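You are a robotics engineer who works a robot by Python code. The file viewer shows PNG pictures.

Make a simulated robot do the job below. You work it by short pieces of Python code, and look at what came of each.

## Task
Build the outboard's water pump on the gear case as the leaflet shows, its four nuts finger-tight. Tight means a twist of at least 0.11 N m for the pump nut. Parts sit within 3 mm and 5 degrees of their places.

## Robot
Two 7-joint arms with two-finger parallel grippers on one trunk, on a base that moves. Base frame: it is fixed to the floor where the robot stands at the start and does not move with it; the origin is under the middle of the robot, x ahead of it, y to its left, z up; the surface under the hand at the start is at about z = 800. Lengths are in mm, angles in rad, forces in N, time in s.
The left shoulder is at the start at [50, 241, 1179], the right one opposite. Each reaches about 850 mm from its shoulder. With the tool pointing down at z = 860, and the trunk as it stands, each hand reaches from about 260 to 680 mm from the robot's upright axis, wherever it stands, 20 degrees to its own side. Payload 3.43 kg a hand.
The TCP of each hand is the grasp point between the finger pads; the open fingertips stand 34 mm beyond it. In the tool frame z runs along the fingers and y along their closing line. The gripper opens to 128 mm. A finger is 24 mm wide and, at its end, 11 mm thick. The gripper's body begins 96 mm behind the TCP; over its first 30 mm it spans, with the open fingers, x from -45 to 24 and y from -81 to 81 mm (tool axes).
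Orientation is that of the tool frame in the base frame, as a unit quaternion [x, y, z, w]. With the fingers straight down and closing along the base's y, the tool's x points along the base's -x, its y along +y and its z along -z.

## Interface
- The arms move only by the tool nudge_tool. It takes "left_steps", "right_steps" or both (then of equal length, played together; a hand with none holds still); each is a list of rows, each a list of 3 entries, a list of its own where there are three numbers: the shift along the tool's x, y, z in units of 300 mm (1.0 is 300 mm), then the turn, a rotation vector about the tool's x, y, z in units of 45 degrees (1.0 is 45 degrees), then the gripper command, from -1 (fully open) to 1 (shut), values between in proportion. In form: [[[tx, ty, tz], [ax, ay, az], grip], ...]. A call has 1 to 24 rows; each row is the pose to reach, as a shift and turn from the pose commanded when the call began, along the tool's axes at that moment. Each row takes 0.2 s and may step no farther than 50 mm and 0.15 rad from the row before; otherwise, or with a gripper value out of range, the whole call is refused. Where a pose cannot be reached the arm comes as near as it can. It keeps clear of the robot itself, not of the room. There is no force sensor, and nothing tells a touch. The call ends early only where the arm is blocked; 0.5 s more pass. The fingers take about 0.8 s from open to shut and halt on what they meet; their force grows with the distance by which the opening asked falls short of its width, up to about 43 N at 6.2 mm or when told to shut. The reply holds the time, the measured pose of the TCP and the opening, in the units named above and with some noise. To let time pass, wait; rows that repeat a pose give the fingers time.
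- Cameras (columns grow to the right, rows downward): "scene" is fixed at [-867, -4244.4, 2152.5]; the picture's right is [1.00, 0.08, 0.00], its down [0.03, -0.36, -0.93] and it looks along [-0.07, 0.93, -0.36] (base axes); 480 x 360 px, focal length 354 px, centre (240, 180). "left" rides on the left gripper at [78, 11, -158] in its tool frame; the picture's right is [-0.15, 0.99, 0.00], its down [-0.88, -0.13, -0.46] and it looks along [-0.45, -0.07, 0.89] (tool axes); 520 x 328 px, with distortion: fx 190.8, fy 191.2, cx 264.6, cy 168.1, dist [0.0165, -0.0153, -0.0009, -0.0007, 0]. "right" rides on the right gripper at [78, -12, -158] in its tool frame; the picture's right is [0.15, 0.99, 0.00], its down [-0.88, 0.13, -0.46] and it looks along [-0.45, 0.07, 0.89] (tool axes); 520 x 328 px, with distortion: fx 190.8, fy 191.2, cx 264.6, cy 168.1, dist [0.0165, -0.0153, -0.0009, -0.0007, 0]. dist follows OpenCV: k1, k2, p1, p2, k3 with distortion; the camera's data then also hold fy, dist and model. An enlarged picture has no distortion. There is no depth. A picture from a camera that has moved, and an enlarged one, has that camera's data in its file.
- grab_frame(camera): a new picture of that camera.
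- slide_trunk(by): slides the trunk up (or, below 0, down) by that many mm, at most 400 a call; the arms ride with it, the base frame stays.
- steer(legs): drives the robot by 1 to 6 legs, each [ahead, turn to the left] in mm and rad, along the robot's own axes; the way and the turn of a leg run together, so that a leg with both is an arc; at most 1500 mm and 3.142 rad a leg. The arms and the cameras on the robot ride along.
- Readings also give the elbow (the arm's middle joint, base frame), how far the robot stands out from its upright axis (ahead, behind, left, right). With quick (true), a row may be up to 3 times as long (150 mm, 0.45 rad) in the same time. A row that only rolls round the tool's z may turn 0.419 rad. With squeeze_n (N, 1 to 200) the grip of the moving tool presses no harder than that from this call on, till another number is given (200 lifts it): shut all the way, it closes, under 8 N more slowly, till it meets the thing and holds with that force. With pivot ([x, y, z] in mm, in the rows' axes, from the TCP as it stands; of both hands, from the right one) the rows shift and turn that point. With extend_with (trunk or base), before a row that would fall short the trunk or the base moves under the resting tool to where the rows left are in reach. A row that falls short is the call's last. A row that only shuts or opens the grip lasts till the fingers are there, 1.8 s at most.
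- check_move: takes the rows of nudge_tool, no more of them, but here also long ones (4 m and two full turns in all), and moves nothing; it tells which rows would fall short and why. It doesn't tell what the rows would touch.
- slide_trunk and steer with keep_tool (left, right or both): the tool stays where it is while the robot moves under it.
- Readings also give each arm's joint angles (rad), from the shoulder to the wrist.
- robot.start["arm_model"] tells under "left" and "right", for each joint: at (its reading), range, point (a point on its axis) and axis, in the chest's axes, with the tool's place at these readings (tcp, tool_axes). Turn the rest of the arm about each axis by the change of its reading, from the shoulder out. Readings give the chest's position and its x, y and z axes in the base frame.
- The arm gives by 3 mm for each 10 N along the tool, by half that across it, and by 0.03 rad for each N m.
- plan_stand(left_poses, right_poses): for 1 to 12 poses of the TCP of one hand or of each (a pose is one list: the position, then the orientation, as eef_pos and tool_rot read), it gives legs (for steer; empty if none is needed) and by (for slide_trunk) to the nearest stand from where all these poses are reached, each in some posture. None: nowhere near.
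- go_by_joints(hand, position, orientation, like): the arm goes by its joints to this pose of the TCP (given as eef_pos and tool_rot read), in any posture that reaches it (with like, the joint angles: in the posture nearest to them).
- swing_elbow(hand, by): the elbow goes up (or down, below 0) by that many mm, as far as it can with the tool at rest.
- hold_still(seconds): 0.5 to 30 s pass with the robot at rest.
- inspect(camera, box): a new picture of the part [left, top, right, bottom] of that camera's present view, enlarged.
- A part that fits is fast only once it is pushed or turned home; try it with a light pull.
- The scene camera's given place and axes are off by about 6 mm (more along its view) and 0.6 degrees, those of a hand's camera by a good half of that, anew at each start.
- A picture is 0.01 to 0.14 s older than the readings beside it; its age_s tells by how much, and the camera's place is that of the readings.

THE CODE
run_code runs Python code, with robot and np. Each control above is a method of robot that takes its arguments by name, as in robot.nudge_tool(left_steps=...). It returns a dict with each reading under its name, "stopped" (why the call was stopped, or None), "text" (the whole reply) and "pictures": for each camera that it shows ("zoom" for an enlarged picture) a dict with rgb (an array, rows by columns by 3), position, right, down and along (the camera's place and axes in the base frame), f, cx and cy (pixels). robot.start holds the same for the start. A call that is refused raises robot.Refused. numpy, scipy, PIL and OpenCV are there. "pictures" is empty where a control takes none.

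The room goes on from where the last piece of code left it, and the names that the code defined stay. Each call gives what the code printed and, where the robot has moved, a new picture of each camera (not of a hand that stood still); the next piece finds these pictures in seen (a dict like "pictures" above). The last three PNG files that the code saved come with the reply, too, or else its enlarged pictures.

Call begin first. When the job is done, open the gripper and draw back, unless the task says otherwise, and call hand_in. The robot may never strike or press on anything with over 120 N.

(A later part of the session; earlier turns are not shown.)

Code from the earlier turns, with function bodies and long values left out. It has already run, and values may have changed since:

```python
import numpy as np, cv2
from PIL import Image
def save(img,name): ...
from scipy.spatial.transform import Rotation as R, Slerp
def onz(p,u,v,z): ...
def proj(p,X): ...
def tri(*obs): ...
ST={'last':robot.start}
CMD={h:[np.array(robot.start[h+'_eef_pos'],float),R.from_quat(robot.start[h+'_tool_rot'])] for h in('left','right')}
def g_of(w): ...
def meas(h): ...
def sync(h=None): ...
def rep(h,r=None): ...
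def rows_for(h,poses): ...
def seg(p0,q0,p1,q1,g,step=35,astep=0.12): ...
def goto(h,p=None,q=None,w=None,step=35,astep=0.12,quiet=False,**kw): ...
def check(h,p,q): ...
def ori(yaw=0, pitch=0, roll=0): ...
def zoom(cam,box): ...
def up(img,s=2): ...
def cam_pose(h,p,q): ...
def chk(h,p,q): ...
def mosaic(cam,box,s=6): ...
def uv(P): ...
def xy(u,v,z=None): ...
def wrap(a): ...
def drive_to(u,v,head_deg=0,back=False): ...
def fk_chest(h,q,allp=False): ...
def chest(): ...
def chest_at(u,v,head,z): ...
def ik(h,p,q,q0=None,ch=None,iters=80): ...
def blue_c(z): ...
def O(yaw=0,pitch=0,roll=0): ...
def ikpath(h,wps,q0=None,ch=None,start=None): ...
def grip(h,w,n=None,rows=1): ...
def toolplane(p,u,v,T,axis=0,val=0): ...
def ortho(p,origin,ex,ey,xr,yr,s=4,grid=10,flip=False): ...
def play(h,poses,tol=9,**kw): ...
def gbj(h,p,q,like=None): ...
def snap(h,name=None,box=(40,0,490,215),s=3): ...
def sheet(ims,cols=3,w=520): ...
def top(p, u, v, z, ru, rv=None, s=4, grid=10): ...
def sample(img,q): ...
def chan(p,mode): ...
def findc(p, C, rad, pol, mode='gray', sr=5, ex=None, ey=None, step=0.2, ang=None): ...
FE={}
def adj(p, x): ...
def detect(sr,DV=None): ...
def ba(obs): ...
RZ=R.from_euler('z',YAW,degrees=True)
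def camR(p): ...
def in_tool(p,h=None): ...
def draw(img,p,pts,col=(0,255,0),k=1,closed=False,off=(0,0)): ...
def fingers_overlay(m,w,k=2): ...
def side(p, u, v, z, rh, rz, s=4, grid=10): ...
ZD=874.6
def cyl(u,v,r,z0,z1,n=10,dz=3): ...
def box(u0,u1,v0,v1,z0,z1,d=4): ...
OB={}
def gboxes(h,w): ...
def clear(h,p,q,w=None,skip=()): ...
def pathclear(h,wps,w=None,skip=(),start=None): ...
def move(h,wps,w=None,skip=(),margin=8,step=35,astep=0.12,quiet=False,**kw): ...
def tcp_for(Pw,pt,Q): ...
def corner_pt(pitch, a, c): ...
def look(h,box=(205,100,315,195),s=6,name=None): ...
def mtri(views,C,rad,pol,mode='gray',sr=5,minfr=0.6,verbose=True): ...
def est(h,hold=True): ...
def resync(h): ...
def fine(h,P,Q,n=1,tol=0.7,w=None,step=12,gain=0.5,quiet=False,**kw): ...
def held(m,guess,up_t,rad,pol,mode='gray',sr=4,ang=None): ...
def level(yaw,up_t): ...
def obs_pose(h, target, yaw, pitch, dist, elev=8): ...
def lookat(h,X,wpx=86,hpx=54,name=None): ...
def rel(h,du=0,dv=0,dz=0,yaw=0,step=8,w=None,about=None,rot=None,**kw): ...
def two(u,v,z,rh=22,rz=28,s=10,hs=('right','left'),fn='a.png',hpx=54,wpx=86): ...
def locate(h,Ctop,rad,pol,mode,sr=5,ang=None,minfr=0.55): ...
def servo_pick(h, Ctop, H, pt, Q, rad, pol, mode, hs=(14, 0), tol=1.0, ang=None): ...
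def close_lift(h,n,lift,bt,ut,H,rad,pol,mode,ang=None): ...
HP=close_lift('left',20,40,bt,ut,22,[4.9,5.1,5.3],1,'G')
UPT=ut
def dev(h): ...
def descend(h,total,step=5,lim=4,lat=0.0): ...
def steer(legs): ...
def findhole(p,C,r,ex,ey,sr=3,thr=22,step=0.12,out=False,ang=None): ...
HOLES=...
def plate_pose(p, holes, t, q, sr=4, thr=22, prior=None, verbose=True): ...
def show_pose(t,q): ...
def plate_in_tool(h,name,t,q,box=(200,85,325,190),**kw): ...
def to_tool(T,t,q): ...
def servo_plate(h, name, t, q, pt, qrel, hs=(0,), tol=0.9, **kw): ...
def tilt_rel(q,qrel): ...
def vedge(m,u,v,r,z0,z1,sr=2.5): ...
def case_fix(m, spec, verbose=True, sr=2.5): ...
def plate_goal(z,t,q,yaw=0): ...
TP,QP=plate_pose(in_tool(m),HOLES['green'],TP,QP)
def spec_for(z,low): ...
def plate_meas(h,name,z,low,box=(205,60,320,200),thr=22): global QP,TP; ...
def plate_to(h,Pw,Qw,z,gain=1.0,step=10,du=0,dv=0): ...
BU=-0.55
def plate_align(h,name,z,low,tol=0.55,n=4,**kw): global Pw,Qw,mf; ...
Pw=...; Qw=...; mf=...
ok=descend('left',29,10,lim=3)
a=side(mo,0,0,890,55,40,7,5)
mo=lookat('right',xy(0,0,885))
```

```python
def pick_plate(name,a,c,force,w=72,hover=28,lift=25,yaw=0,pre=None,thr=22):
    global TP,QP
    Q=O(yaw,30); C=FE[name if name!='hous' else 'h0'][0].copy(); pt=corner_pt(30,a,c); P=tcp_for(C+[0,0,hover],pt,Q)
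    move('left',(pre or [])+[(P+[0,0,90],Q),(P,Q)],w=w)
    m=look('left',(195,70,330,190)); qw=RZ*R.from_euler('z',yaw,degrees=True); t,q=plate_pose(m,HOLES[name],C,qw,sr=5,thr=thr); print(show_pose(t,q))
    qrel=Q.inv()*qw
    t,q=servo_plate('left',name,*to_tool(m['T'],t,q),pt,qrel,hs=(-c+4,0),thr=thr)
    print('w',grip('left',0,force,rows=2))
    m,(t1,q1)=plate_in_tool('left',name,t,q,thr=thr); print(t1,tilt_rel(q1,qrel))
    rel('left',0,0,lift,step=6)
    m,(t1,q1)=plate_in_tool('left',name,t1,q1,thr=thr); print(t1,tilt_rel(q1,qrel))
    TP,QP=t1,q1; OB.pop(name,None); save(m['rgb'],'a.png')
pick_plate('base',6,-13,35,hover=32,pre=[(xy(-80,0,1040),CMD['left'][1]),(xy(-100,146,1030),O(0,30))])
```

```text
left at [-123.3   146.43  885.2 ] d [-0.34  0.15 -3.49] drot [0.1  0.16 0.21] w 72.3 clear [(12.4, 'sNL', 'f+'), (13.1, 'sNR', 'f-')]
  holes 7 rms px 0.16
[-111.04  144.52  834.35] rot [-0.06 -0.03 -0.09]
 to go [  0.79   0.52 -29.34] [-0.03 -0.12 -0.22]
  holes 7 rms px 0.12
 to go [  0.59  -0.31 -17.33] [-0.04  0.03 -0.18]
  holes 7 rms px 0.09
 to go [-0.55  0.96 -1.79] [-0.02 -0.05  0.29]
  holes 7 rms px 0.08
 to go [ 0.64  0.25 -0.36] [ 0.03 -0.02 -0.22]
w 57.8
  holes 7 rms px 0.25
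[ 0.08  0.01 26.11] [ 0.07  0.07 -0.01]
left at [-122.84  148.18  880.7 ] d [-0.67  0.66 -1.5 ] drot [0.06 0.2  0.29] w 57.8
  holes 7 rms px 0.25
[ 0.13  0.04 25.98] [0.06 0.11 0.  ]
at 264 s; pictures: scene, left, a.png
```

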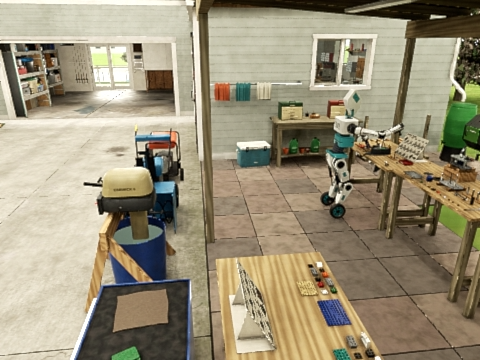

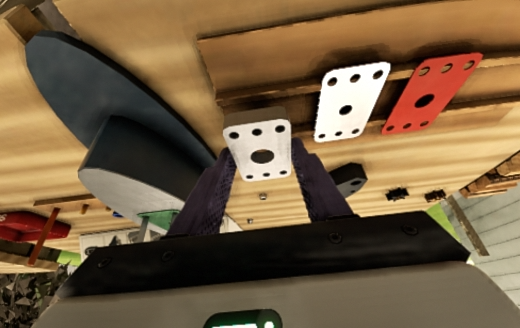

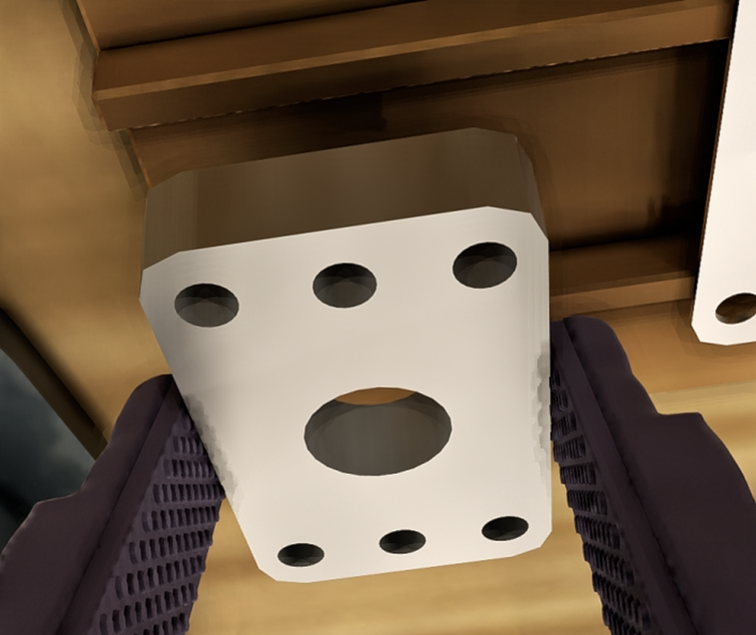

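```python
def spec_for(z,low):
    zb=z-THK; s={}
    if zb<1000:
        hi=min(922,zb-14)
        if hi>low+9: s['sNR']=s['sNL']=(low+5,hi)
        if zb-48>low+10: s['shaft']=(max(low+6,zb-95),zb-48)
        else: s['shaft']=(z+14,z+45)
    else:
        s['sFR']=s['sFL']=(max(low+8,min(905,z-170)),922); s['shaft']=(zb-95,zb-50)
    return s
def over_shaft(name,low,thr=22,gap=13):
    global mf,Pw,Qw
    z=1064.6+gap+THK; Pa,Qa=plate_goal(z,TP,QP); p0=uv(CMD['left'][0])
    move('left',[(xy(p0[0]+25,max(p0[1],160),p0[2]+110),Qa),(xy(-20,150,uv(Pa)[2]+30),Qa),(Pa+[0,0,12],Qa)],step=30)
    fine('left',Pa,Qa,n=1)
    mf,Pw,Qw=plate_meas('left',name,z,low,thr=thr)
def thread_shaft(name,low,thr=22,zs=9):
    global mf,Pw,Qw
    z=1064.6+5+THK; plate_to('left',Pw,Qw,z,du=BU); mf,Pw,Qw=plate_meas('left',name,z,low,thr=thr)
    assert np.linalg.norm(uv(Pw)[:2]-[BU,0])<1.6
    z=1064.6-8+THK; plate_to('left',Pw,Qw,z,du=BU,gain=0.7,step=4); mf,Pw,Qw=plate_meas('left',name,z,low,thr=thr)
    assert abs(Pw[2]-z)<3 and np.degrees((Qw*RZ.inv()).magnitude())<1.5
    z=940+zs+THK; plate_to('left',Pw,Qw,z,du=BU,gain=0.7,step=10); mf,Pw,Qw=plate_meas('left',name,z,low,thr=thr)
def obs_side(z,rz=40,fn='a.png',own=True):
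    mo=lookat('right',xy(0,0,z),86,62); save(sheet(([mf['rgb']] if own else [])+[side(mo,0,0,z,55,rz,7,5)],2 if own else 1,520 if own else 770),fn); return mo
THK=16; over_shaft('base',ZD+2); thread_shaft('base',ZD+2)
ok=plate_align('left','base',940+5+THK,ZD+2); print(ok); mo=obs_side(945,45)
```

```text
left at [ -10.97   -1.12 1125.4 ] d [ 1.95 -1.11 -2.74] drot [ 0.24 -0.08  0.24] w 57.8 clear [(27.7, 'shaft', 'f+'), (45.9, 'rails', 'f+')]
fine left err [ 0.69 -0.04 -1.01] [-0.   -0.16  0.09]
  holes 7 rms px 0.23
  slip [-0.    0.    0.01] [0.03 0.02 0.01]
  fix [ 0.11 -0.14  0.  ] 0.10 deg [('sFR', (0.24), (3.8), 17.7, (0.02)), ('sFL', (0.2), (3.8), 14.7, (0.01)), ('shaft', (0.1), (5.95), 14.2, (-0.04))]
 plate [   0.48   -0.14 1093.77] rot [-0.01 -0.1   0.2 ]
  holes 7 rms px 0.22
  slip [ 0.07  0.01 -0.18] [-0.02  0.04 -0.02]
  fix [ 0.64 -0.04  0.  ] -0.01 deg [('sFR', (0.06), (3.8), 17.0, (0.01)), ('sFL', (-0.1), (3.8), 15.4, (-0.02)), ('shaft', (0.0), (6.0), 12.4, (0.0))]
 plate [  -1.21    0.99 1082.92] rot [ 0.03 -0.04  0.09]
  holes 7 rms px 0.21
  slip [-0.07 -0.01  0.15] [-0.   -0.05  0.  ]
  fix [ 0.04 -1.16  0.  ] 0.03 deg [('sFR', (-1.0), (3.8), 17.4, (0.02)), ('sFL', (-1.04), (3.8), 15.0, (0.01)), ('shaft', (-1.1), (5.95), 15.3, (-0.04))]
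 plate [  -0.88   -0.23 1075.86] rot [-0.04 -0.13  0.17]
Traceback (most recent call last):
  File "code60", line 27, in <module>
    THK=16; over_shaft('base',ZD+2); thread_shaft('base',ZD+2)
                                     ~~~~~~~~~~~~^^^^^^^^^^^^^
  File "code60", line 23, in thread_shaft
    assert abs(Pw[2]-z)<3 and np.degrees((Qw*RZ.inv()).magnitude())<1.5
           ^^^^^^^^^^^^^^^^^^^^^^^^^^^^^^^^^^^^^^^^^^^^^^^^^^^^^^^^^^^^
AssertionError
at 272 s; pictures: scene, left, 853_zoom.png, 854_zoom.png, 855_zoom.png
```

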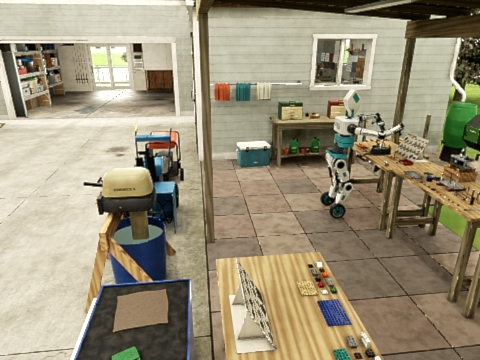

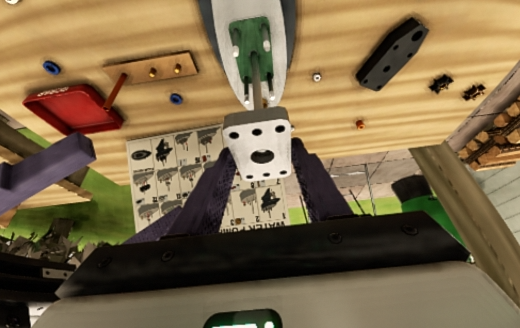

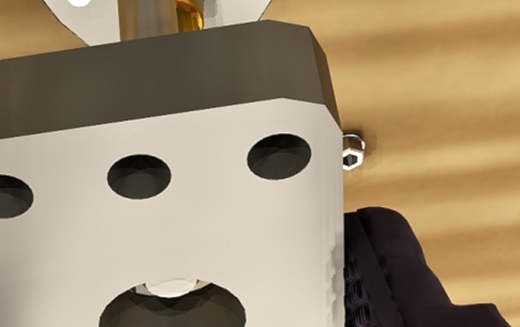

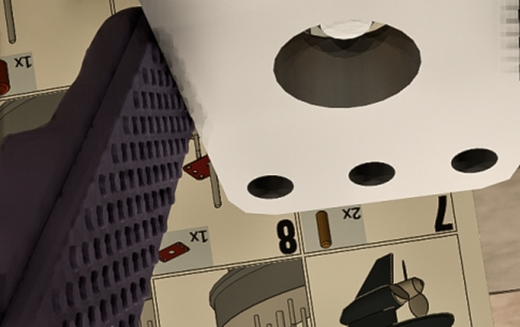

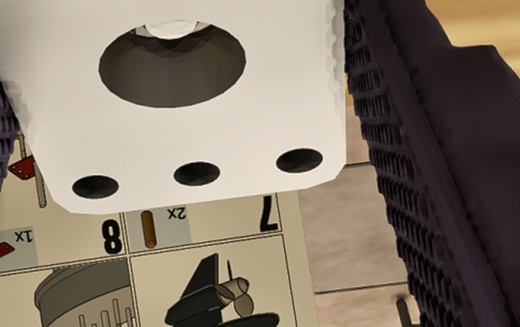

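```python
def plate_meas(h,name,z,low,box=(205,60,320,200),thr=22):
    global TP,QP
    m=look(h,box); r=plate_pose(in_tool(m),HOLES[name],TP,QP,sr=3,thr=thr,verbose=False); sl=''
    if r is not None:
        d=r[0]-TP; a=tilt_rel(r[1],QP)
        if np.linalg.norm(d)>0.4 or np.linalg.norm(a)>0.4: sl='SLIP %s %s'%(d,a)
        TP,QP=r
    else: sl='no holes'
    mf=case_fix(m,spec_for(z,low),verbose=False); Pw=mf['T'][0]+mf['T'][1].apply(TP); Qw=mf['T'][1]*QP
    zr=(mf['T'][0][2]+meas(h)[0][2])/2; Pw[2]+=(2*zr+CMD[h][0][2])/3-mf['T'][0][2]
    print(' plate',show_pose(Pw,Qw),'lag %.1f'%(zr-CMD[h][0][2]),'fix',RZ.inv().apply(mf['position']-m['position'])[:2],sl); return mf,Pw,Qw
mf,Pw,Qw=plate_meas('left','base',1073,ZD+2)
z=940+9+THK; plate_to('left',Pw,Qw,z,du=BU,gain=0.7,step=10); mf,Pw,Qw=plate_meas('left','base',z,ZD+2)
ok=plate_align('left','base',940+5+THK,ZD+2); print(ok); mo=obs_side(945,45)
```

```text
plate [  -0.95   -0.17 1074.95] rot [-0.04 -0.12  0.18] lag 0.4 fix [-0.03 -1.11] 
 plate [ -0.3   -0.56 964.85] rot [ 0.13 -0.08 -0.38] lag 0.4 fix [ 0.85 -0.18] 
 plate [ -0.63   0.67 961.39] rot [0.04 0.05 0.2 ] lag 0.8 fix [0.71 0.54] 
 plate [ -0.42  -0.52 960.79] rot [0.15 0.1  0.18] lag 0.6 fix [ 1.18 -1.44] 
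True
at 279 s; pictures: scene, left, a.png
```

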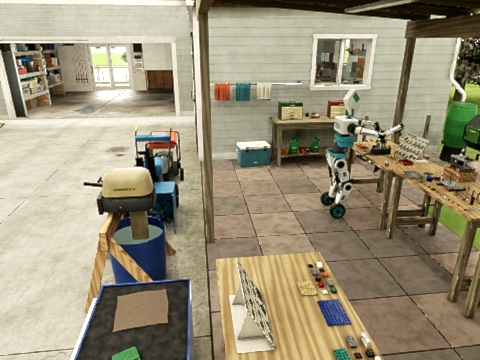

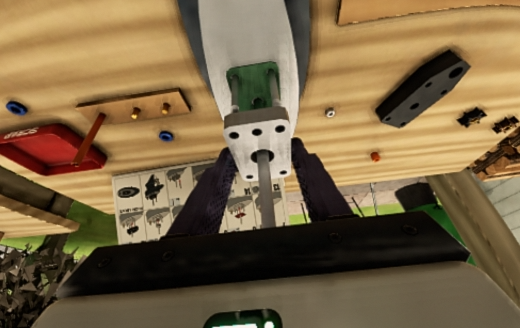

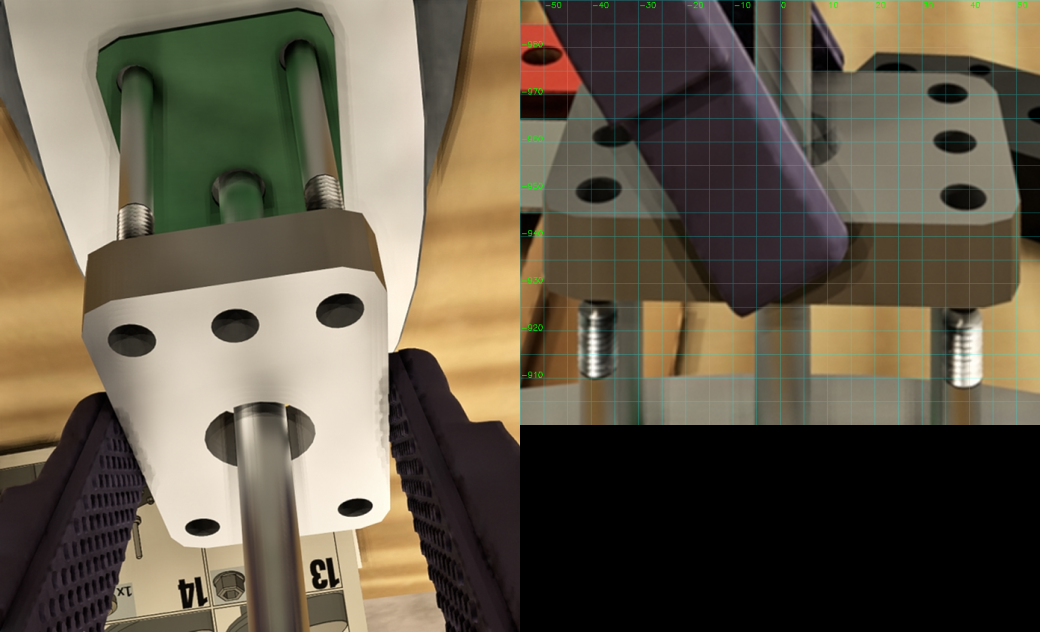

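```python
rel('left',0,0.3,-2)
ok=descend('left',18,6,lim=3.2)
if ok: ok=descend('left',50,12.5,lim=3.2)
mf=look('left',(205,100,320,200)); mo=obs_side(890,35)
```

```text
left at [-13.46  -0.31 980.4 ] d [-0.52 -0.15 -0.61] drot [ 0.19 -0.11  0.25] w 57.8
 down 6.0 z 976.0 dev [-0.4 -0.8  0.9] [ 0.2 -0.1  0.3]
 down 12.0 z 969.2 dev [-1.  -0.7  0.2] [ 0.2 -0.1  0.3]
 down 18.0 z 962.0 dev [-0.7 -0.2 -1. ] [ 0.2 -0.   0.4]
 down 12.5 z 951.2 dev [-2.1 -0.2  0.6] [ 0.2 -0.1  0.3]
 down 25.0 z 938.7 dev [-1.5 -0.7  0.7] [ 0.2 -0.1  0.2]
 down 37.5 z 925.8 dev [-1.3 -1.   0.3] [ 0.3 -0.1  0.3]
 down 50.0 z 914.8 dev [-0.1 -0.3  1.8] [ 0.2 -0.1  0.3]
at 291 s; pictures: scene, left, a.png
```

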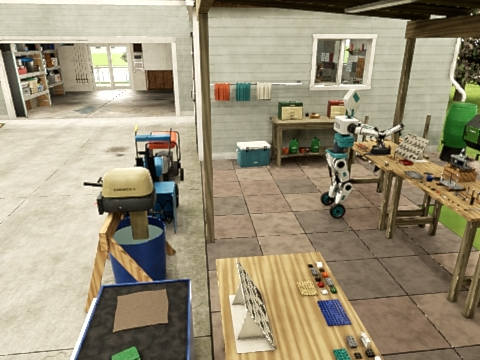

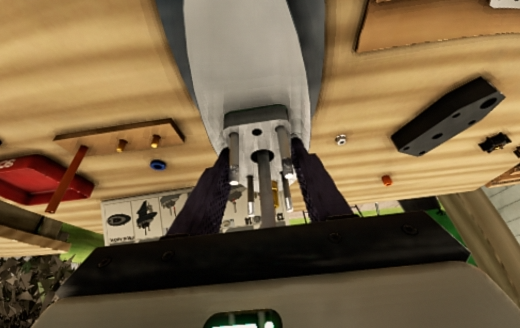

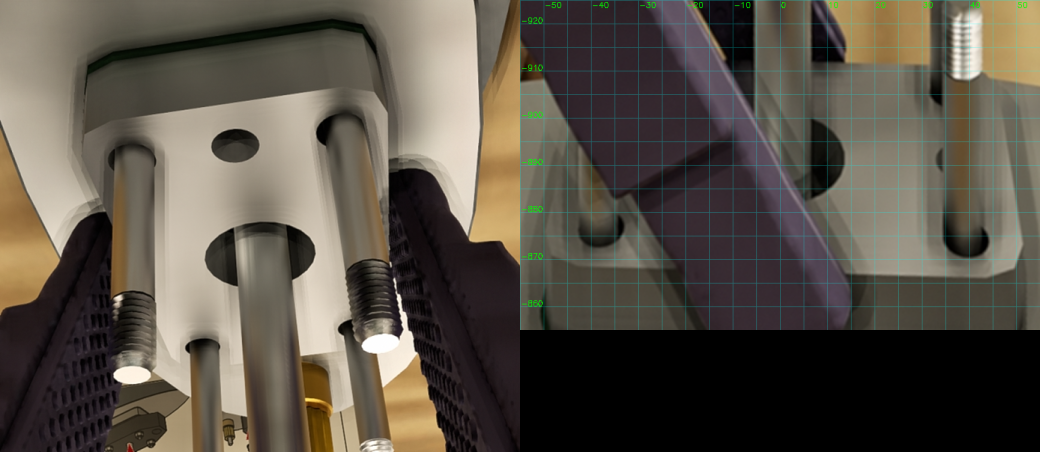

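```python
rel('left',0,0,1); grip('left',72); rel('left',-35,0,70,step=15)
OB['stack']=box(-47,47,-29,29,ZD,892.2,3)
move('left',[(xy(-130,20,1070),O(-10,45))],margin=6)
Po,Qo=obs_pose('left',xy(0,0,990),-15,56,340,10); print(uv(Po)); move('left',[(Po,Qo)],w=128)
ZT=800.2
Q=O(10,30); pt=corner_pt(30,2.2,0.9); C=FE['seal2'][0].copy(); C[2]=ZT+7.1
P=tcp_for(C+[0,0,-7+30],pt,Q); print(clear('right',tcp_for(C-[0,0,7],pt,Q),Q,40))
for yw in(-20,40,60,90): print(yw,clear('right',tcp_for(C-[0,0,7],pt,O(yw,30)),O(yw,30),40,skip=('seal2','table')))
```

```text
left at [-12.5    0.41 914.1 ] d [0.44 0.57 0.09] drot [ 0.27 -0.12  0.39] w 57.8
left at [-47.62   0.29 983.6 ] d [ 0.31  0.45 -0.41] drot [ 0.18  0.   -0.1 ] w 72.1
left at [-129.32   16.03 1071.1 ] d [ 0.68 -3.97  1.1 ] drot [-0.22 -0.14  0.2 ] w 72.1 clear [(24.6, 'sNR', 'f-'), (25.5, 'sNL', 'f+')]
[-136.73   36.64 1107.66]
left at [-138.3    33.67 1107.6 ] d [-1.57 -2.97 -0.06] drot [-0.18  0.2   0.05] w 127.6 clear [(113.0, 'shaft', 'f+'), (141.9, 'sNL', 'f+')]
[(0.6, 'tube', 'body'), (1.0, 'table', 'f+'), (7.8, 'seal2', 'f-'), (31.8, 'stand', 'f+')]
-20 [(19.7, 'tube', 'body'), (28.0, 'stand', 'f-'), (39.1, 'd1', 'f-root'), (53.9, 'd2', 'f+root')]
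40 [(13.2, 'tube', 'body'), (22.0, 'stand', 'f+'), (33.0, 'd1', 'f+root'), (42.4, 'd2', 'f+root')]
60 [(9.0, 'tube', 'body'), (18.8, 'stand', 'f+'), (27.7, 'd1', 'f+root'), (50.6, 'd2', 'f+')]
90 [(3.7, 'tube', 'body'), (19.9, 'stand', 'f+'), (38.2, 'd1', 'f+'), (45.5, 'd2', 'f+')]
at 296 s; pictures: scene, left
```

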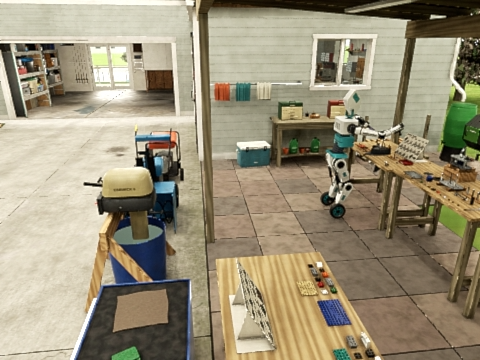

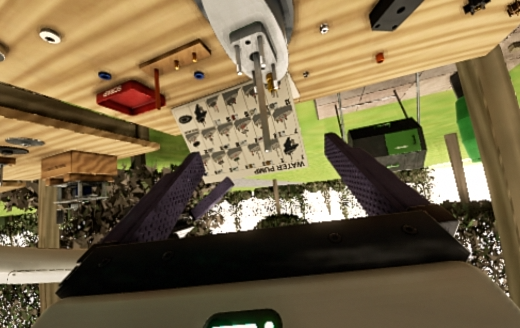

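```python
def pick_round(h,name,Ctop,H,yaw,pitch,a,c,w,force,rad,pol,mode,pre=None,hover=30,lift=35,hs=(9,0),margin=6):
    global HP,UPT
    Q=O(yaw,pitch); pt=corner_pt(pitch,a,c); P=tcp_for(Ctop+[0,0,hover-H],pt,Q)
    move(h,(pre or [])+[(P+[0,0,90],Q),(P,Q)],w=w,margin=margin)
    print(' clear at grasp',clear(h,P-[0,0,hover],Q,w,skip=(name,'table'))[:2])
    m,bt,ut=servo_pick(h,Ctop,H,pt,Q,rad,pol,mode,hs=hs)
    HP=close_lift(h,force,lift,bt,ut,H,rad,pol,mode); UPT=ut; OB.pop(name,None)
C=FE['seal1'][0].copy(); C[2]=ZT+7.1
pick_round('right','seal1',C,7.1,5,30,2.2,0.9,42,15,[11.7,11.9,12.1],-1,'blue',pre=[(xy(-5,-300,1090),O(45,40))])
```

```text
right at [ -14.69 -383.91  869.8 ] d [-0.69  2.75  3.26] drot [-0.07  0.16 -0.18] w 59.7 clear [(25.0, 'seal1', 'f+'), (27.1, 'tray', 'f-')]
 clear at grasp [(21.1, 'tray', 'f-'), (67.4, 'stand', 'f+')]
 part [  -5.25 -384.96  807.3 ] r 12.1 fr 1.00 to go [ -0.12  -3.13 -32.85]
 part [  -3.98 -385.18  807.3 ] r 11.7 fr 1.00 to go [ 1.98  3.22 -7.27]
 part [  -3.13 -385.93  807.3 ] r 11.7 fr 1.00 to go [-1.09 -0.12  1.02]
 part [  -4.76 -385.99  807.3 ] r 11.7 fr 1.00 to go [-0.82  1.13 -0.12]
 part [  -3.88 -385.48  807.3 ] r 11.7 fr 0.99 to go [ 0.28  0.04 -0.31]
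right at [ -14.99 -385.38  871.8 ] d [-0.97  0.06  0.47] drot [0.09 0.09 0.35] w 23.4
w 23.4 23.4 before [ 6.91  0.03 30.13] held [(array([ 6.65,  0.6 , 30.28]), 11.7, 0.88), (array([ 6.6 ,  0.54, 30.31]), 11.7, 0.69)]
at 312 s; pictures: scene, right, a.png
```

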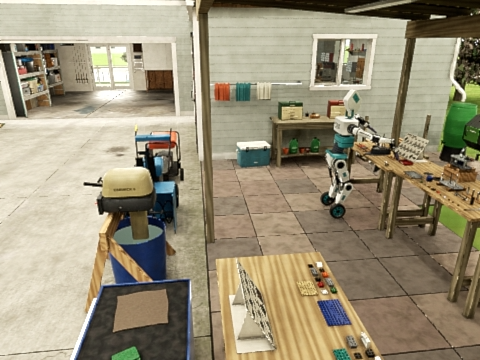

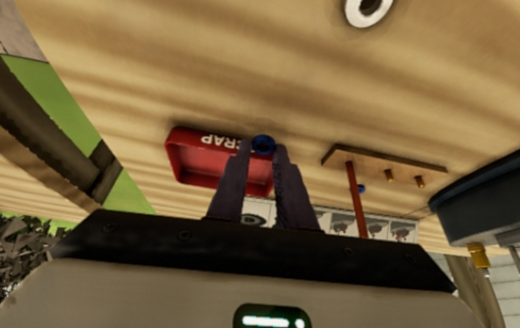

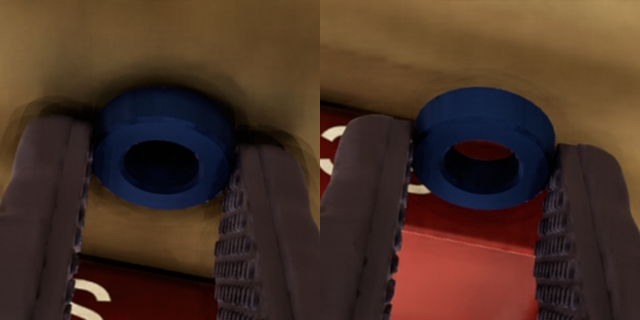

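```python
def over_post(h,u,v,ztop,yaw,gap=8,via=None,margin=6):
    Q=level(yaw,UPT); Pa=tcp_for(xy(u,v,ztop+gap),HP,Q)
    move(h,(via or [])+[(Pa+[0,0,25],Q)],step=30,margin=margin)
    fine(h,Pa+[0,0,8],Q,gain=0.3,quiet=True); fine(h,Pa,Q,gain=0.3)
over_post('right',0,0,1064.6,90,via=[(xy(-30,-370,1050),CMD['right'][1]),(xy(-10,-160,1140),level(80,UPT))])
ms=two(0,0,1068,rh=25,rz=22)
```

```text
right at [   0.26  -11.15 1136.2 ] d [-0.32 -1.74  1.94] drot [-0.1   0.15 -0.31] w 23.4 clear [(33.8, 'shaft', 'f+'), (43.0, 'tray', 'f-')]
fine right err [ 0.92 -0.94 -0.43] [-0.11  0.02  0.25]
right right=(1.00,0.08) tan elev 0.88 dist 205
left right=(-0.29,-0.96) tan elev 0.20 dist 316
at 320 s; pictures: scene, right, a.png
```

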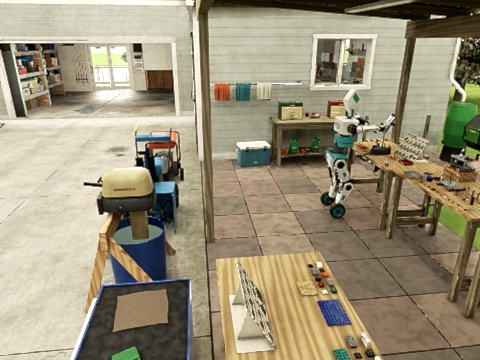

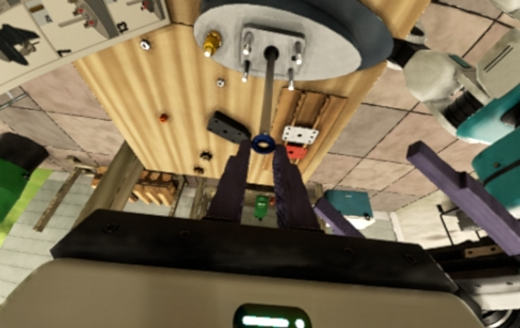

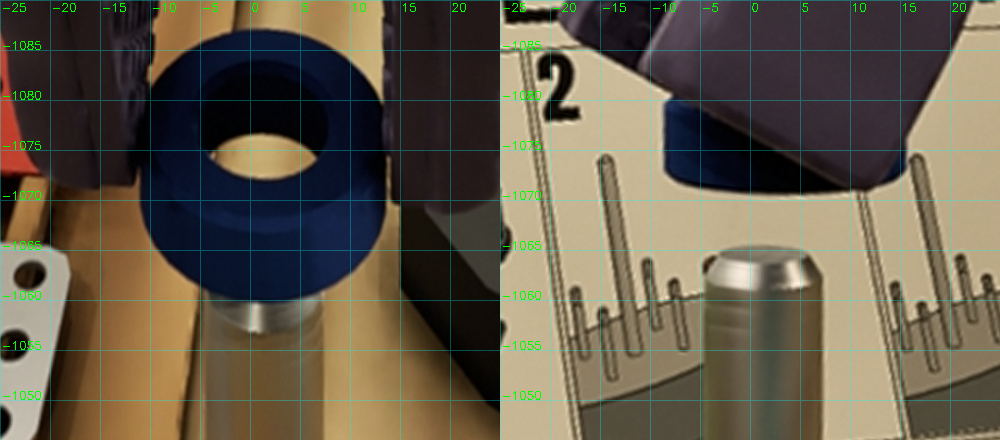

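```python
rel('right',-0.15,2.1,-4.5,step=4)
m=lookat('right',xy(0,0,1065)); ml=lookat('left',xy(0,0,1065)); a=np.hstack([side(x,0,0,1065,25,17,10,5) for x in(m,ml)])
descend('right',12,6,lim=3)
ms=two(0,0,1058,rh=25,rz=17); save(np.vstack([a,np.array(Image.open('a.png'))]),'a.png')
```

```text
right at [   0.23   -8.29 1102.  ] d [-0.47 -0.7  -2.63] drot [-0.23  0.15  0.28] w 23.4
 down 6.0 z 1098.5 dev [ 0.4 -0.  -0.1] [-0.   0.1  0.1]
 down 12.0 z 1092.6 dev [ 0.3  0.3 -0. ] [-0.2  0.1  0.2]
right right=(1.00,0.08) tan elev 0.86 dist 199
left right=(-0.28,-0.96) tan elev 0.23 dist 319
at 326 s; pictures: scene, right, a.png
```

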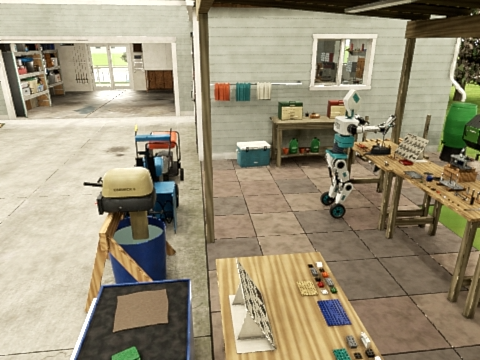

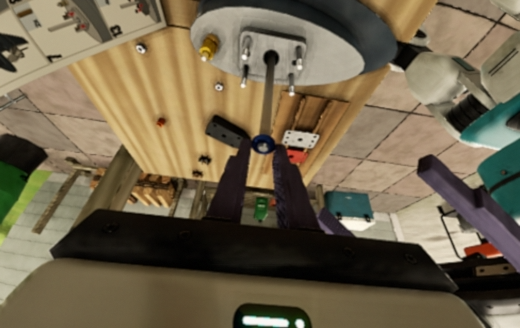

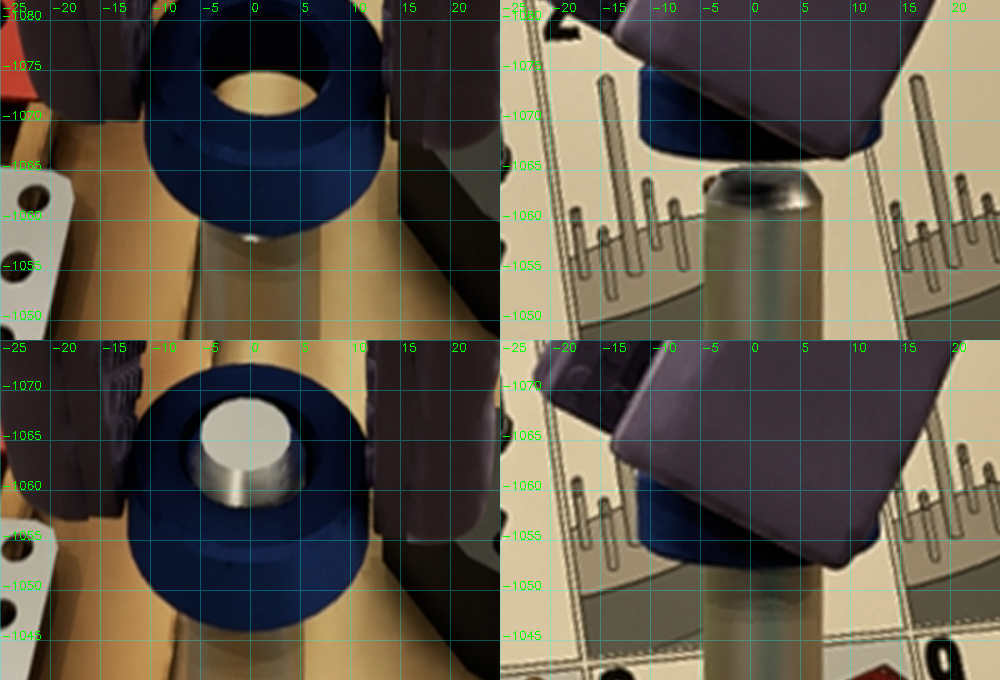

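```python
def slide(h,total,chunk=40,step=5,lim=3.5,lat=0.5):
    done=0
    while done<total-1e-6:
        s=min(chunk,total-done); goto(h,CMD[h][0]+[0,0,-s],step=step,quiet=True); done+=s
        p,q=est(h); e=RZ.inv().apply(p-CMD[h][0]); a=np.degrees(RZ.inv().apply((q*CMD[h][1].inv()).as_rotvec()))
        print(' down %.1f z %.1f dev'%(done,p[2]),e.round(1),a.round(1))
        if e[2]>lim: print(' lagging: stop'); return False
    return True
print(clear('right',CMD['right'][0]-[0,0,162],CMD['right'][1],32))
ok=slide('right',155)
ms=two(0,0,898,rh=30,rz=22)
```

```text
[(-1.7, 'sFR', 'f-root'), (-0.3, 'sNR', 'f+root'), (3.1, 'stack', 'f-'), (4.4, 'sFL', 'f-')]
 down 40.0 z 1054.6 dev [ 0.4 -0.1  1.9] [-0.1  0.1  0.2]
 down 80.0 z 1013.1 dev [0.2 0.4 0.5] [-0.1  0.1  0.1]
 down 120.0 z 972.8 dev [0.1 0.3 0.2] [-0.2  0.1  0.1]
 down 155.0 z 938.7 dev [-0.6  0.4  1. ] [-0.2  0.2  0.2]
right right=(1.00,0.08) tan elev 0.90 dist 203
left right=(-0.29,-0.96) tan elev 0.75 dist 387
at 336 s; pictures: scene, right, a.png
```

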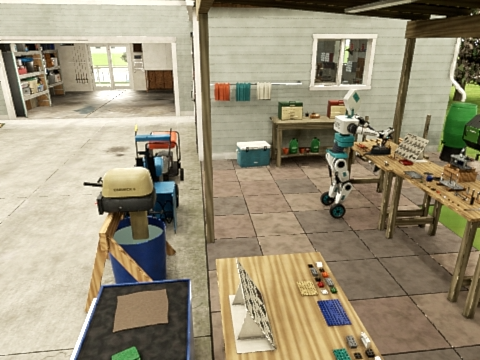

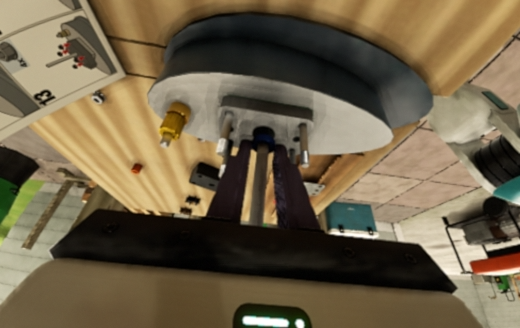

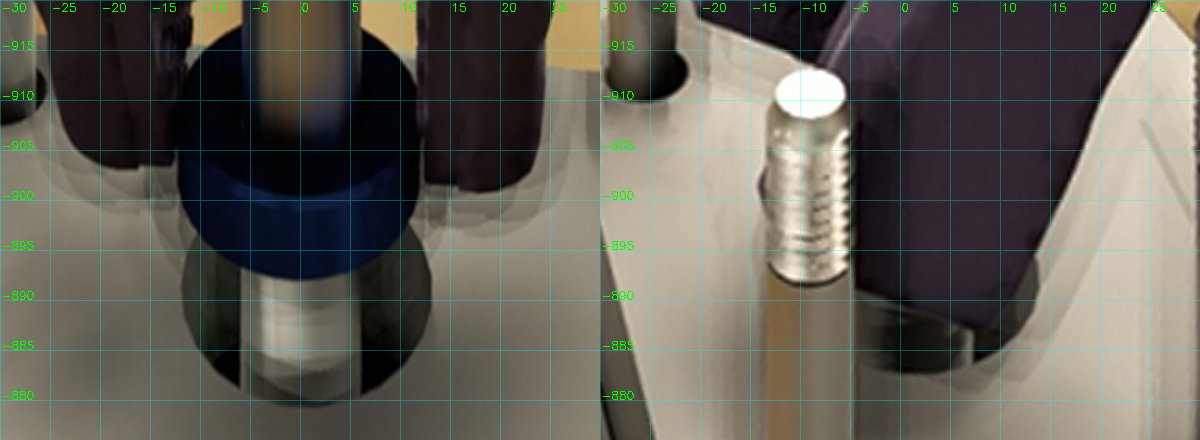

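```python
rel('right',0.4,0,-4,step=4); descend('right',6,6)
a=side(lookat('right',xy(0,0,893)),0,0,893,30,22,10,5)
print(grip('right',28,rows=2))
b=side(lookat('right',xy(0,0,893)),0,0,893,30,22,10,5)
save(np.hstack([a,b]),'a.png')
```

```text
right at [ -0.87  -7.66 935.  ] d [-1.97 -0.07  1.37] drot [-0.05  0.15  0.21] w 23.4
 down 6.0 z 928.9 dev [ 0.  -0.5  1.2] [-0.1  0.2  0.2]
28.3
at 340 s; pictures: scene, right, a.png
```

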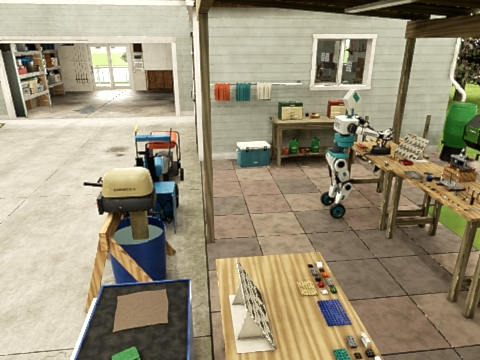

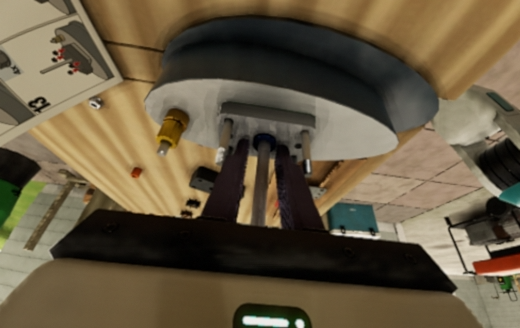

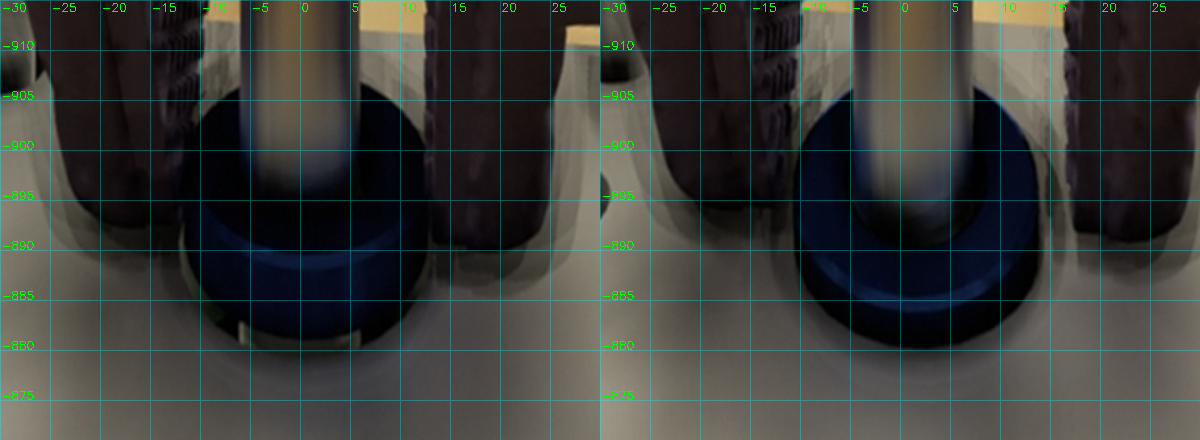

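```python
rel('right',0,0,22,step=8)
ST['last']=robot.hold_still(seconds=1.5)
ms=two(0,0,893,rh=24,rz=20,s=12)
```

```text
right at [ -0.12  -7.5  950.2 ] d [-1.23  0.09  0.57] drot [-0.    0.06 -0.41] w 28.2
right right=(1.00,0.07) tan elev 1.01 dist 214
left right=(-0.29,-0.96) tan elev 0.76 dist 390
at 344 s; pictures: scene, right, a.png
```

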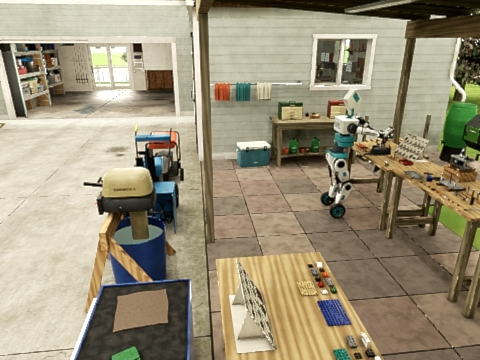

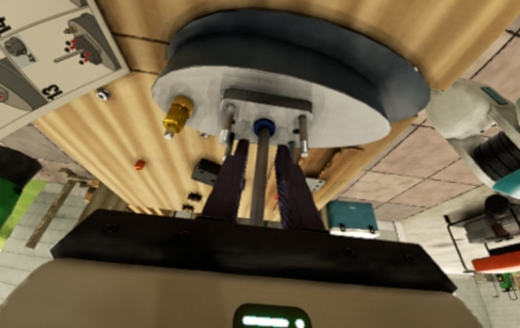

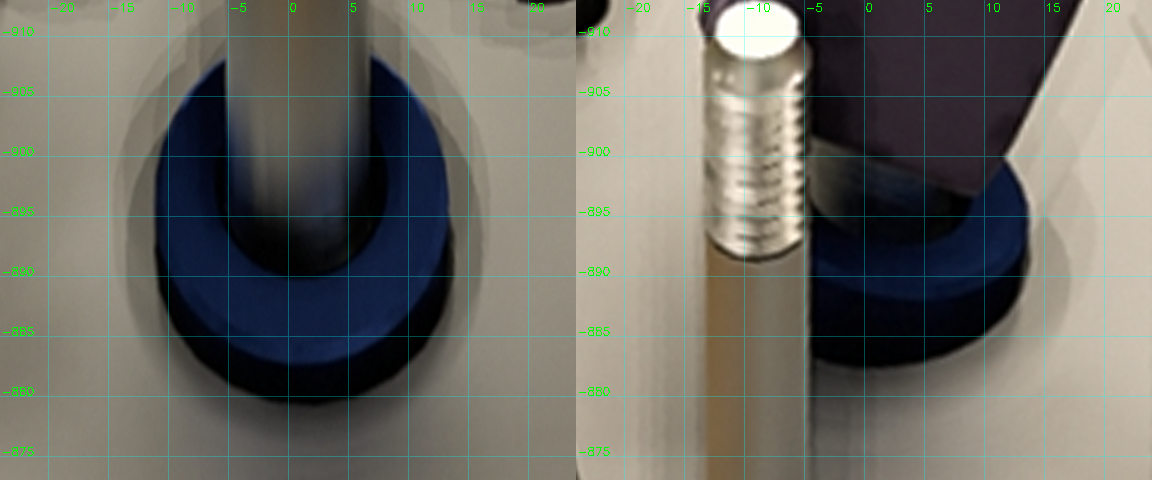

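```python
K0=np.array([12,0.6,34.])
def corner_uv(h,K=K0):
    p,q=est(h); return uv(p+q.apply(K))
print(grip('right',15,200,rows=2)); print(corner_uv('right'))
c=corner_uv('right'); rel('right',-c[0],3.5-c[1],900-c[2],step=5); print(corner_uv('right'),clear('right',*CMD['right']))
for i in range(3):
    descend('right',3,3,lim=3); print(corner_uv('right'))
a=side(lookat('right',xy(0,0,893)),0,0,893,24,20,12,5)
rel('right',0,0,24,step=8)
b=side(lookat('right',xy(0,0,893)),0,0,893,24,20,12,5)
save(np.hstack([a,b]),'a.png')
```

```text
15.4
[ -0.13  -0.8  914.7 ]
right at [  0.95  -3.74 934.  ] d [-0.29 -0.46 -0.94] drot [-0.07  0.14 -0.39] w 15.4
[  0.79   3.16 898.82] [(0.2, 'shaft', 'f+root'), (6.2, 'sFR', 'f-root'), (7.3, 'stack', 'f-'), (8.8, 'sNR', 'f+root')]
 down 3.0 z 934.8 dev [-0.2  0.6  2.8] [ 0.   0.1 -0.4]
[  0.33   3.92 899.32]
 down 3.0 z 934.0 dev [0.3 0.7 5.1] [ 0.1  0.2 -0.2]
 lagging: stop
[ -0.42   2.6  893.93]
 down 3.0 z 927.8 dev [-0.2  1.6  1.9] [-0.   0.  -0.3]
[  0.37   4.91 892.34]
right at [  1.28  -2.08 949.7 ] d [ 0.05  1.21 -0.24] drot [-0.    0.02 -0.25] w 15.4
at 353 s; pictures: scene, right, a.png
```

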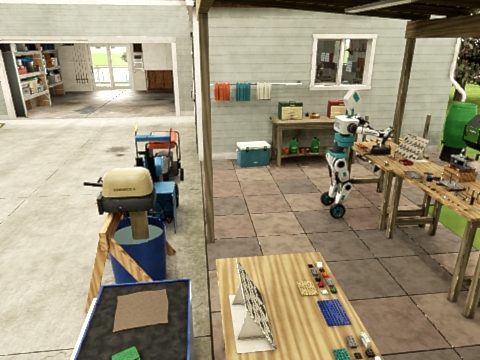

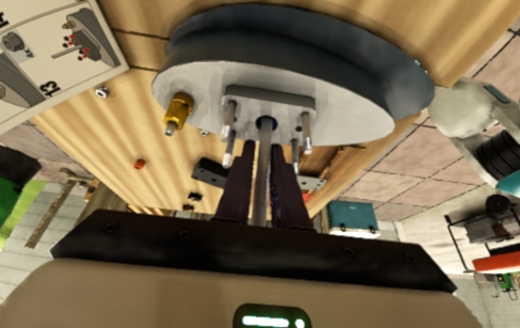

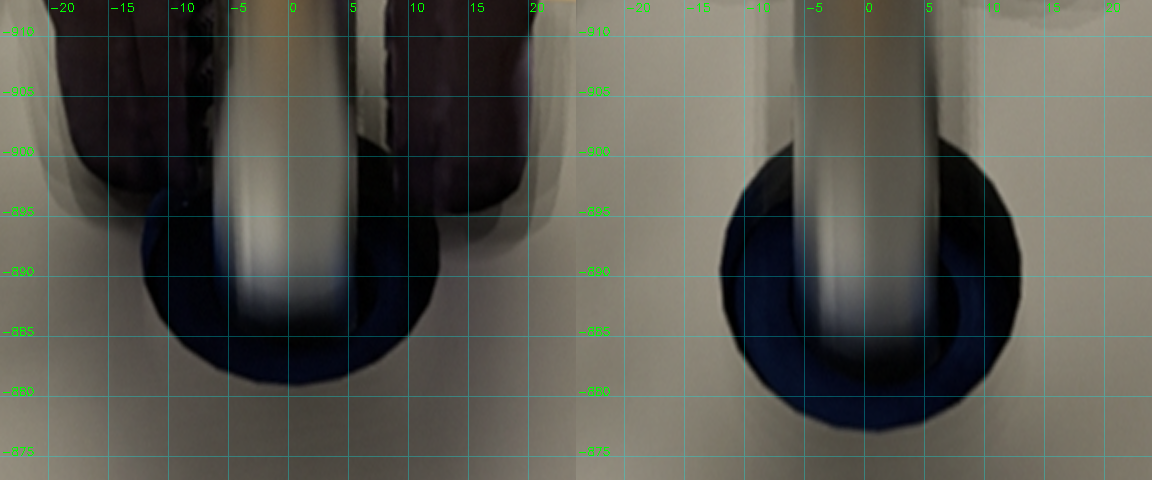

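```python
ST['last']=robot.hold_still(seconds=4)
b2=side(lookat('right',xy(0,0,893)),0,0,893,24,20,12,5)
rel('right',0,-40,65,step=15)
C=FE['seal2'][0].copy(); C[2]=ZT+7.1
pick_round('right','seal2',C,7.1,-22,30,2.2,0.9,40,15,[11.7,11.9,12.1],-1,'blue',pre=[(xy(20,-160,1060),O(70,30)),(xy(80,-200,1030),O(-22,30))])
save(np.hstack([cv2.resize(np.clip(b2*1.6,0,255).astype(np.uint8),(384,320)),np.array(Image.open('a.png'))]),'a.png')
```

```text
right at [   2.97  -41.6  1015.5 ] d [1.73 1.69 0.56] drot [-0.    0.02 -0.25] w 15.4
right at [  96.18 -191.3   864.6 ] d [ 1.49  0.07 -1.94] drot [0.09 0.06 0.1 ] w 40.3 clear [(24.6, 'seal2', 'f-'), (26.4, 'shaft', 'f+')]
 clear at grasp [(21.8, 'tube', 'body'), (27.3, 'stand', 'f-')]
 part [ 103.14 -193.07  807.3 ] r 12.1 fr 1.00 to go [ -2.56   0.03 -28.68]
 part [ 103.91 -194.66  807.3 ] r 12.1 fr 1.00 to go [  1.55  -1.06 -10.72]
 part [ 103.92 -193.29  807.3 ] r 11.7 fr 1.00 to go [ 1.6  -0.06 -0.07]
 part [ 103.65 -195.    807.3 ] r 11.7 fr 0.99 to go [ 0.07  0.68 -0.55]
right at [  94.31 -189.49  872.1 ] d [-0.86  2.99  1.05] drot [ 0.01 -0.11 -0.12] w 23.4
w 23.4 23.4 before [ 7.41  0.65 30.13] held [(array([ 7.13,  0.6 , 30.29]), 11.7, 0.85), (array([ 7.05,  0.17, 30.34]), 11.7, 0.82)]
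at 373 s; pictures: scene, right, a.png
```

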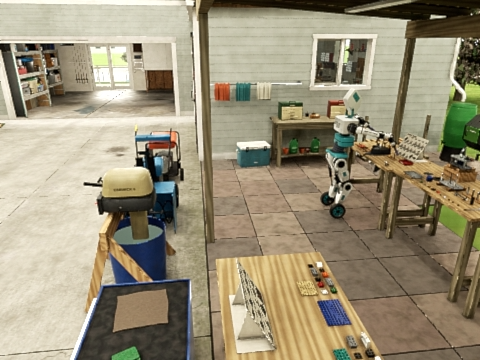

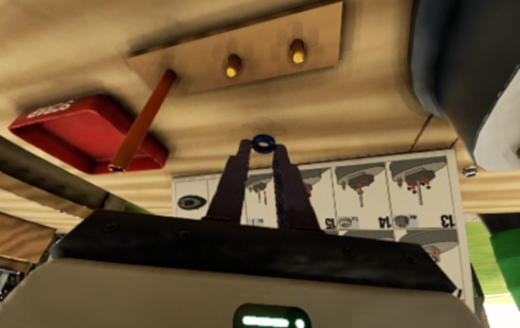

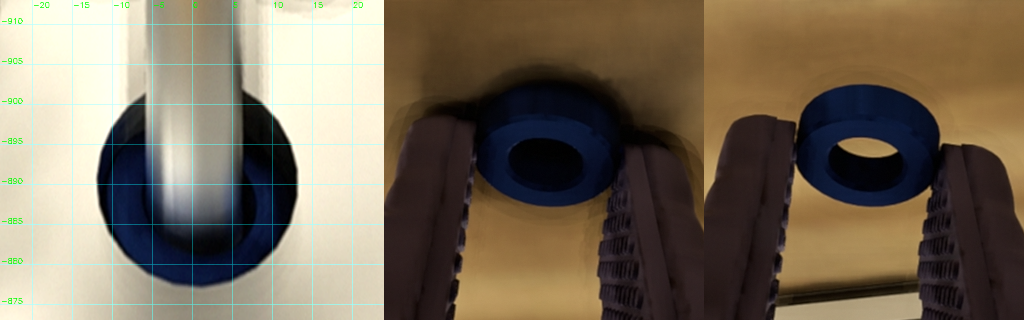

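```python
over_post('right',0,0,1064.6,90,via=[(xy(90,-195,1030),CMD['right'][1]),(xy(0,-160,1140),level(80,UPT))])
ms=two(0,0,1068,rh=25,rz=22)
```

```text
right at [  -2.2   -7.7 1130.2] d [-2.37  1.5  -4.26] drot [-0.02  0.09 -0.26] w 23.4 clear [(34.0, 'shaft', 'f+'), (49.9, 'table', 'f+')]
fine right err [-0.19  1.49 -1.24] [ 0.01 -0.07 -0.04]
right right=(1.00,0.07) tan elev 0.87 dist 203
left right=(-0.29,-0.96) tan elev 0.20 dist 316
at 383 s; pictures: scene, right, a.png
```

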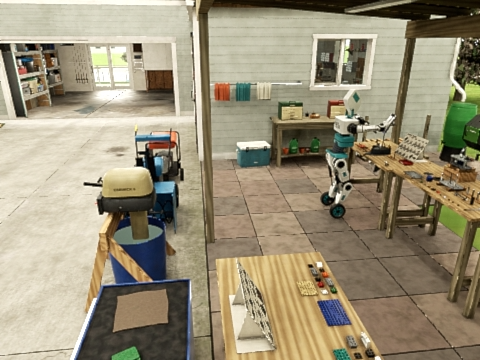

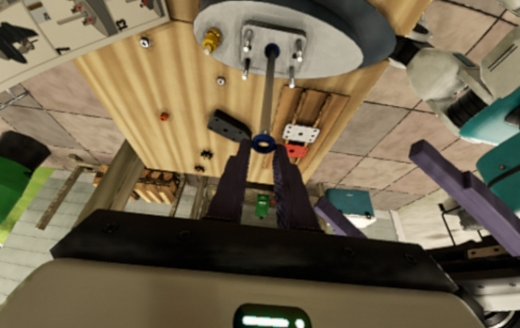

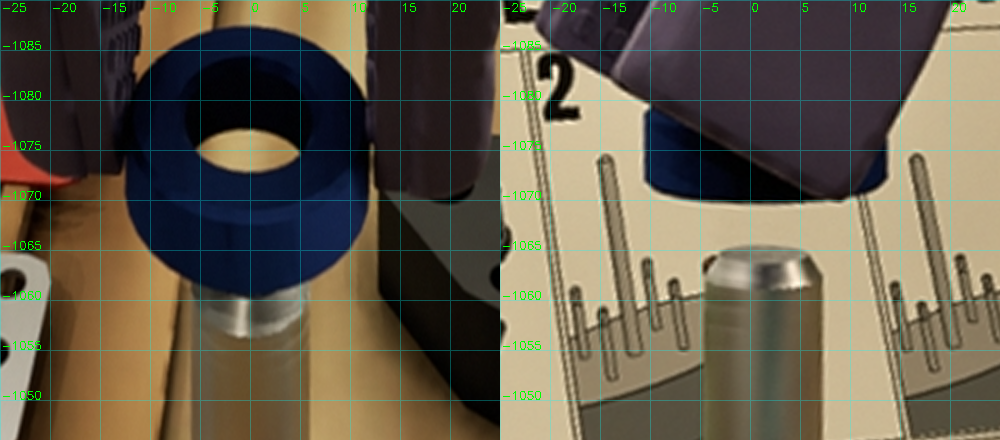

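```python
rel('right',0.3,0,-3,step=3)
ok=descend('right',14,7,lim=3)
m=lookat('right',xy(0,0,1058)); a=side(m,0,0,1058,24,20,10,5); print(held(m,HP+7.1*UPT,UPT,11.7,-1,'blue'))
if ok: ok=slide('right',155)
if ok: descend('right',7,3.5,lim=3)
print(corner_uv('right'))
b=side(lookat('right',xy(0,0,893)),0,0,895,24,20,10,5); save(np.hstack([a,b]),'a.png')
```

```text
right at [   0.62   -8.37 1105.7 ] d [ 0.21  0.37 -0.39] drot [-0.01  0.04 -0.  ] w 23.4
 down 7.0 z 1100.0 dev [ 2.2 -0.1  1. ] [0.1 0.1 0. ]
 down 14.0 z 1092.3 dev [0.4 0.8 0.2] [0.1 0.1 0. ]
(array([ 8.29,  0.78, 29.61]), np.float64(11.7), np.float32(3.2941675), np.float64(0.7708333333333334))
 down 40.0 z 1053.9 dev [0.6 1.2 1.8] [0.1 0.1 0.1]
 down 80.0 z 1012.6 dev [0.4 0.6 0.5] [0.  0.  0.1]
 down 120.0 z 972.4 dev [0.8 1.  0.3] [0.1 0.  0. ]
 down 155.0 z 937.6 dev [-0.5  0.7  0.6] [0.2 0.  0. ]
 down 3.5 z 933.9 dev [-0.2  0.5  0.3] [0.2 0.  0. ]
 down 7.0 z 930.3 dev [ 0.8 -0.3  0.3] [0.1 0.1 0. ]
[  0.59  -2.15 894.86]
at 400 s; pictures: scene, right, a.png
```

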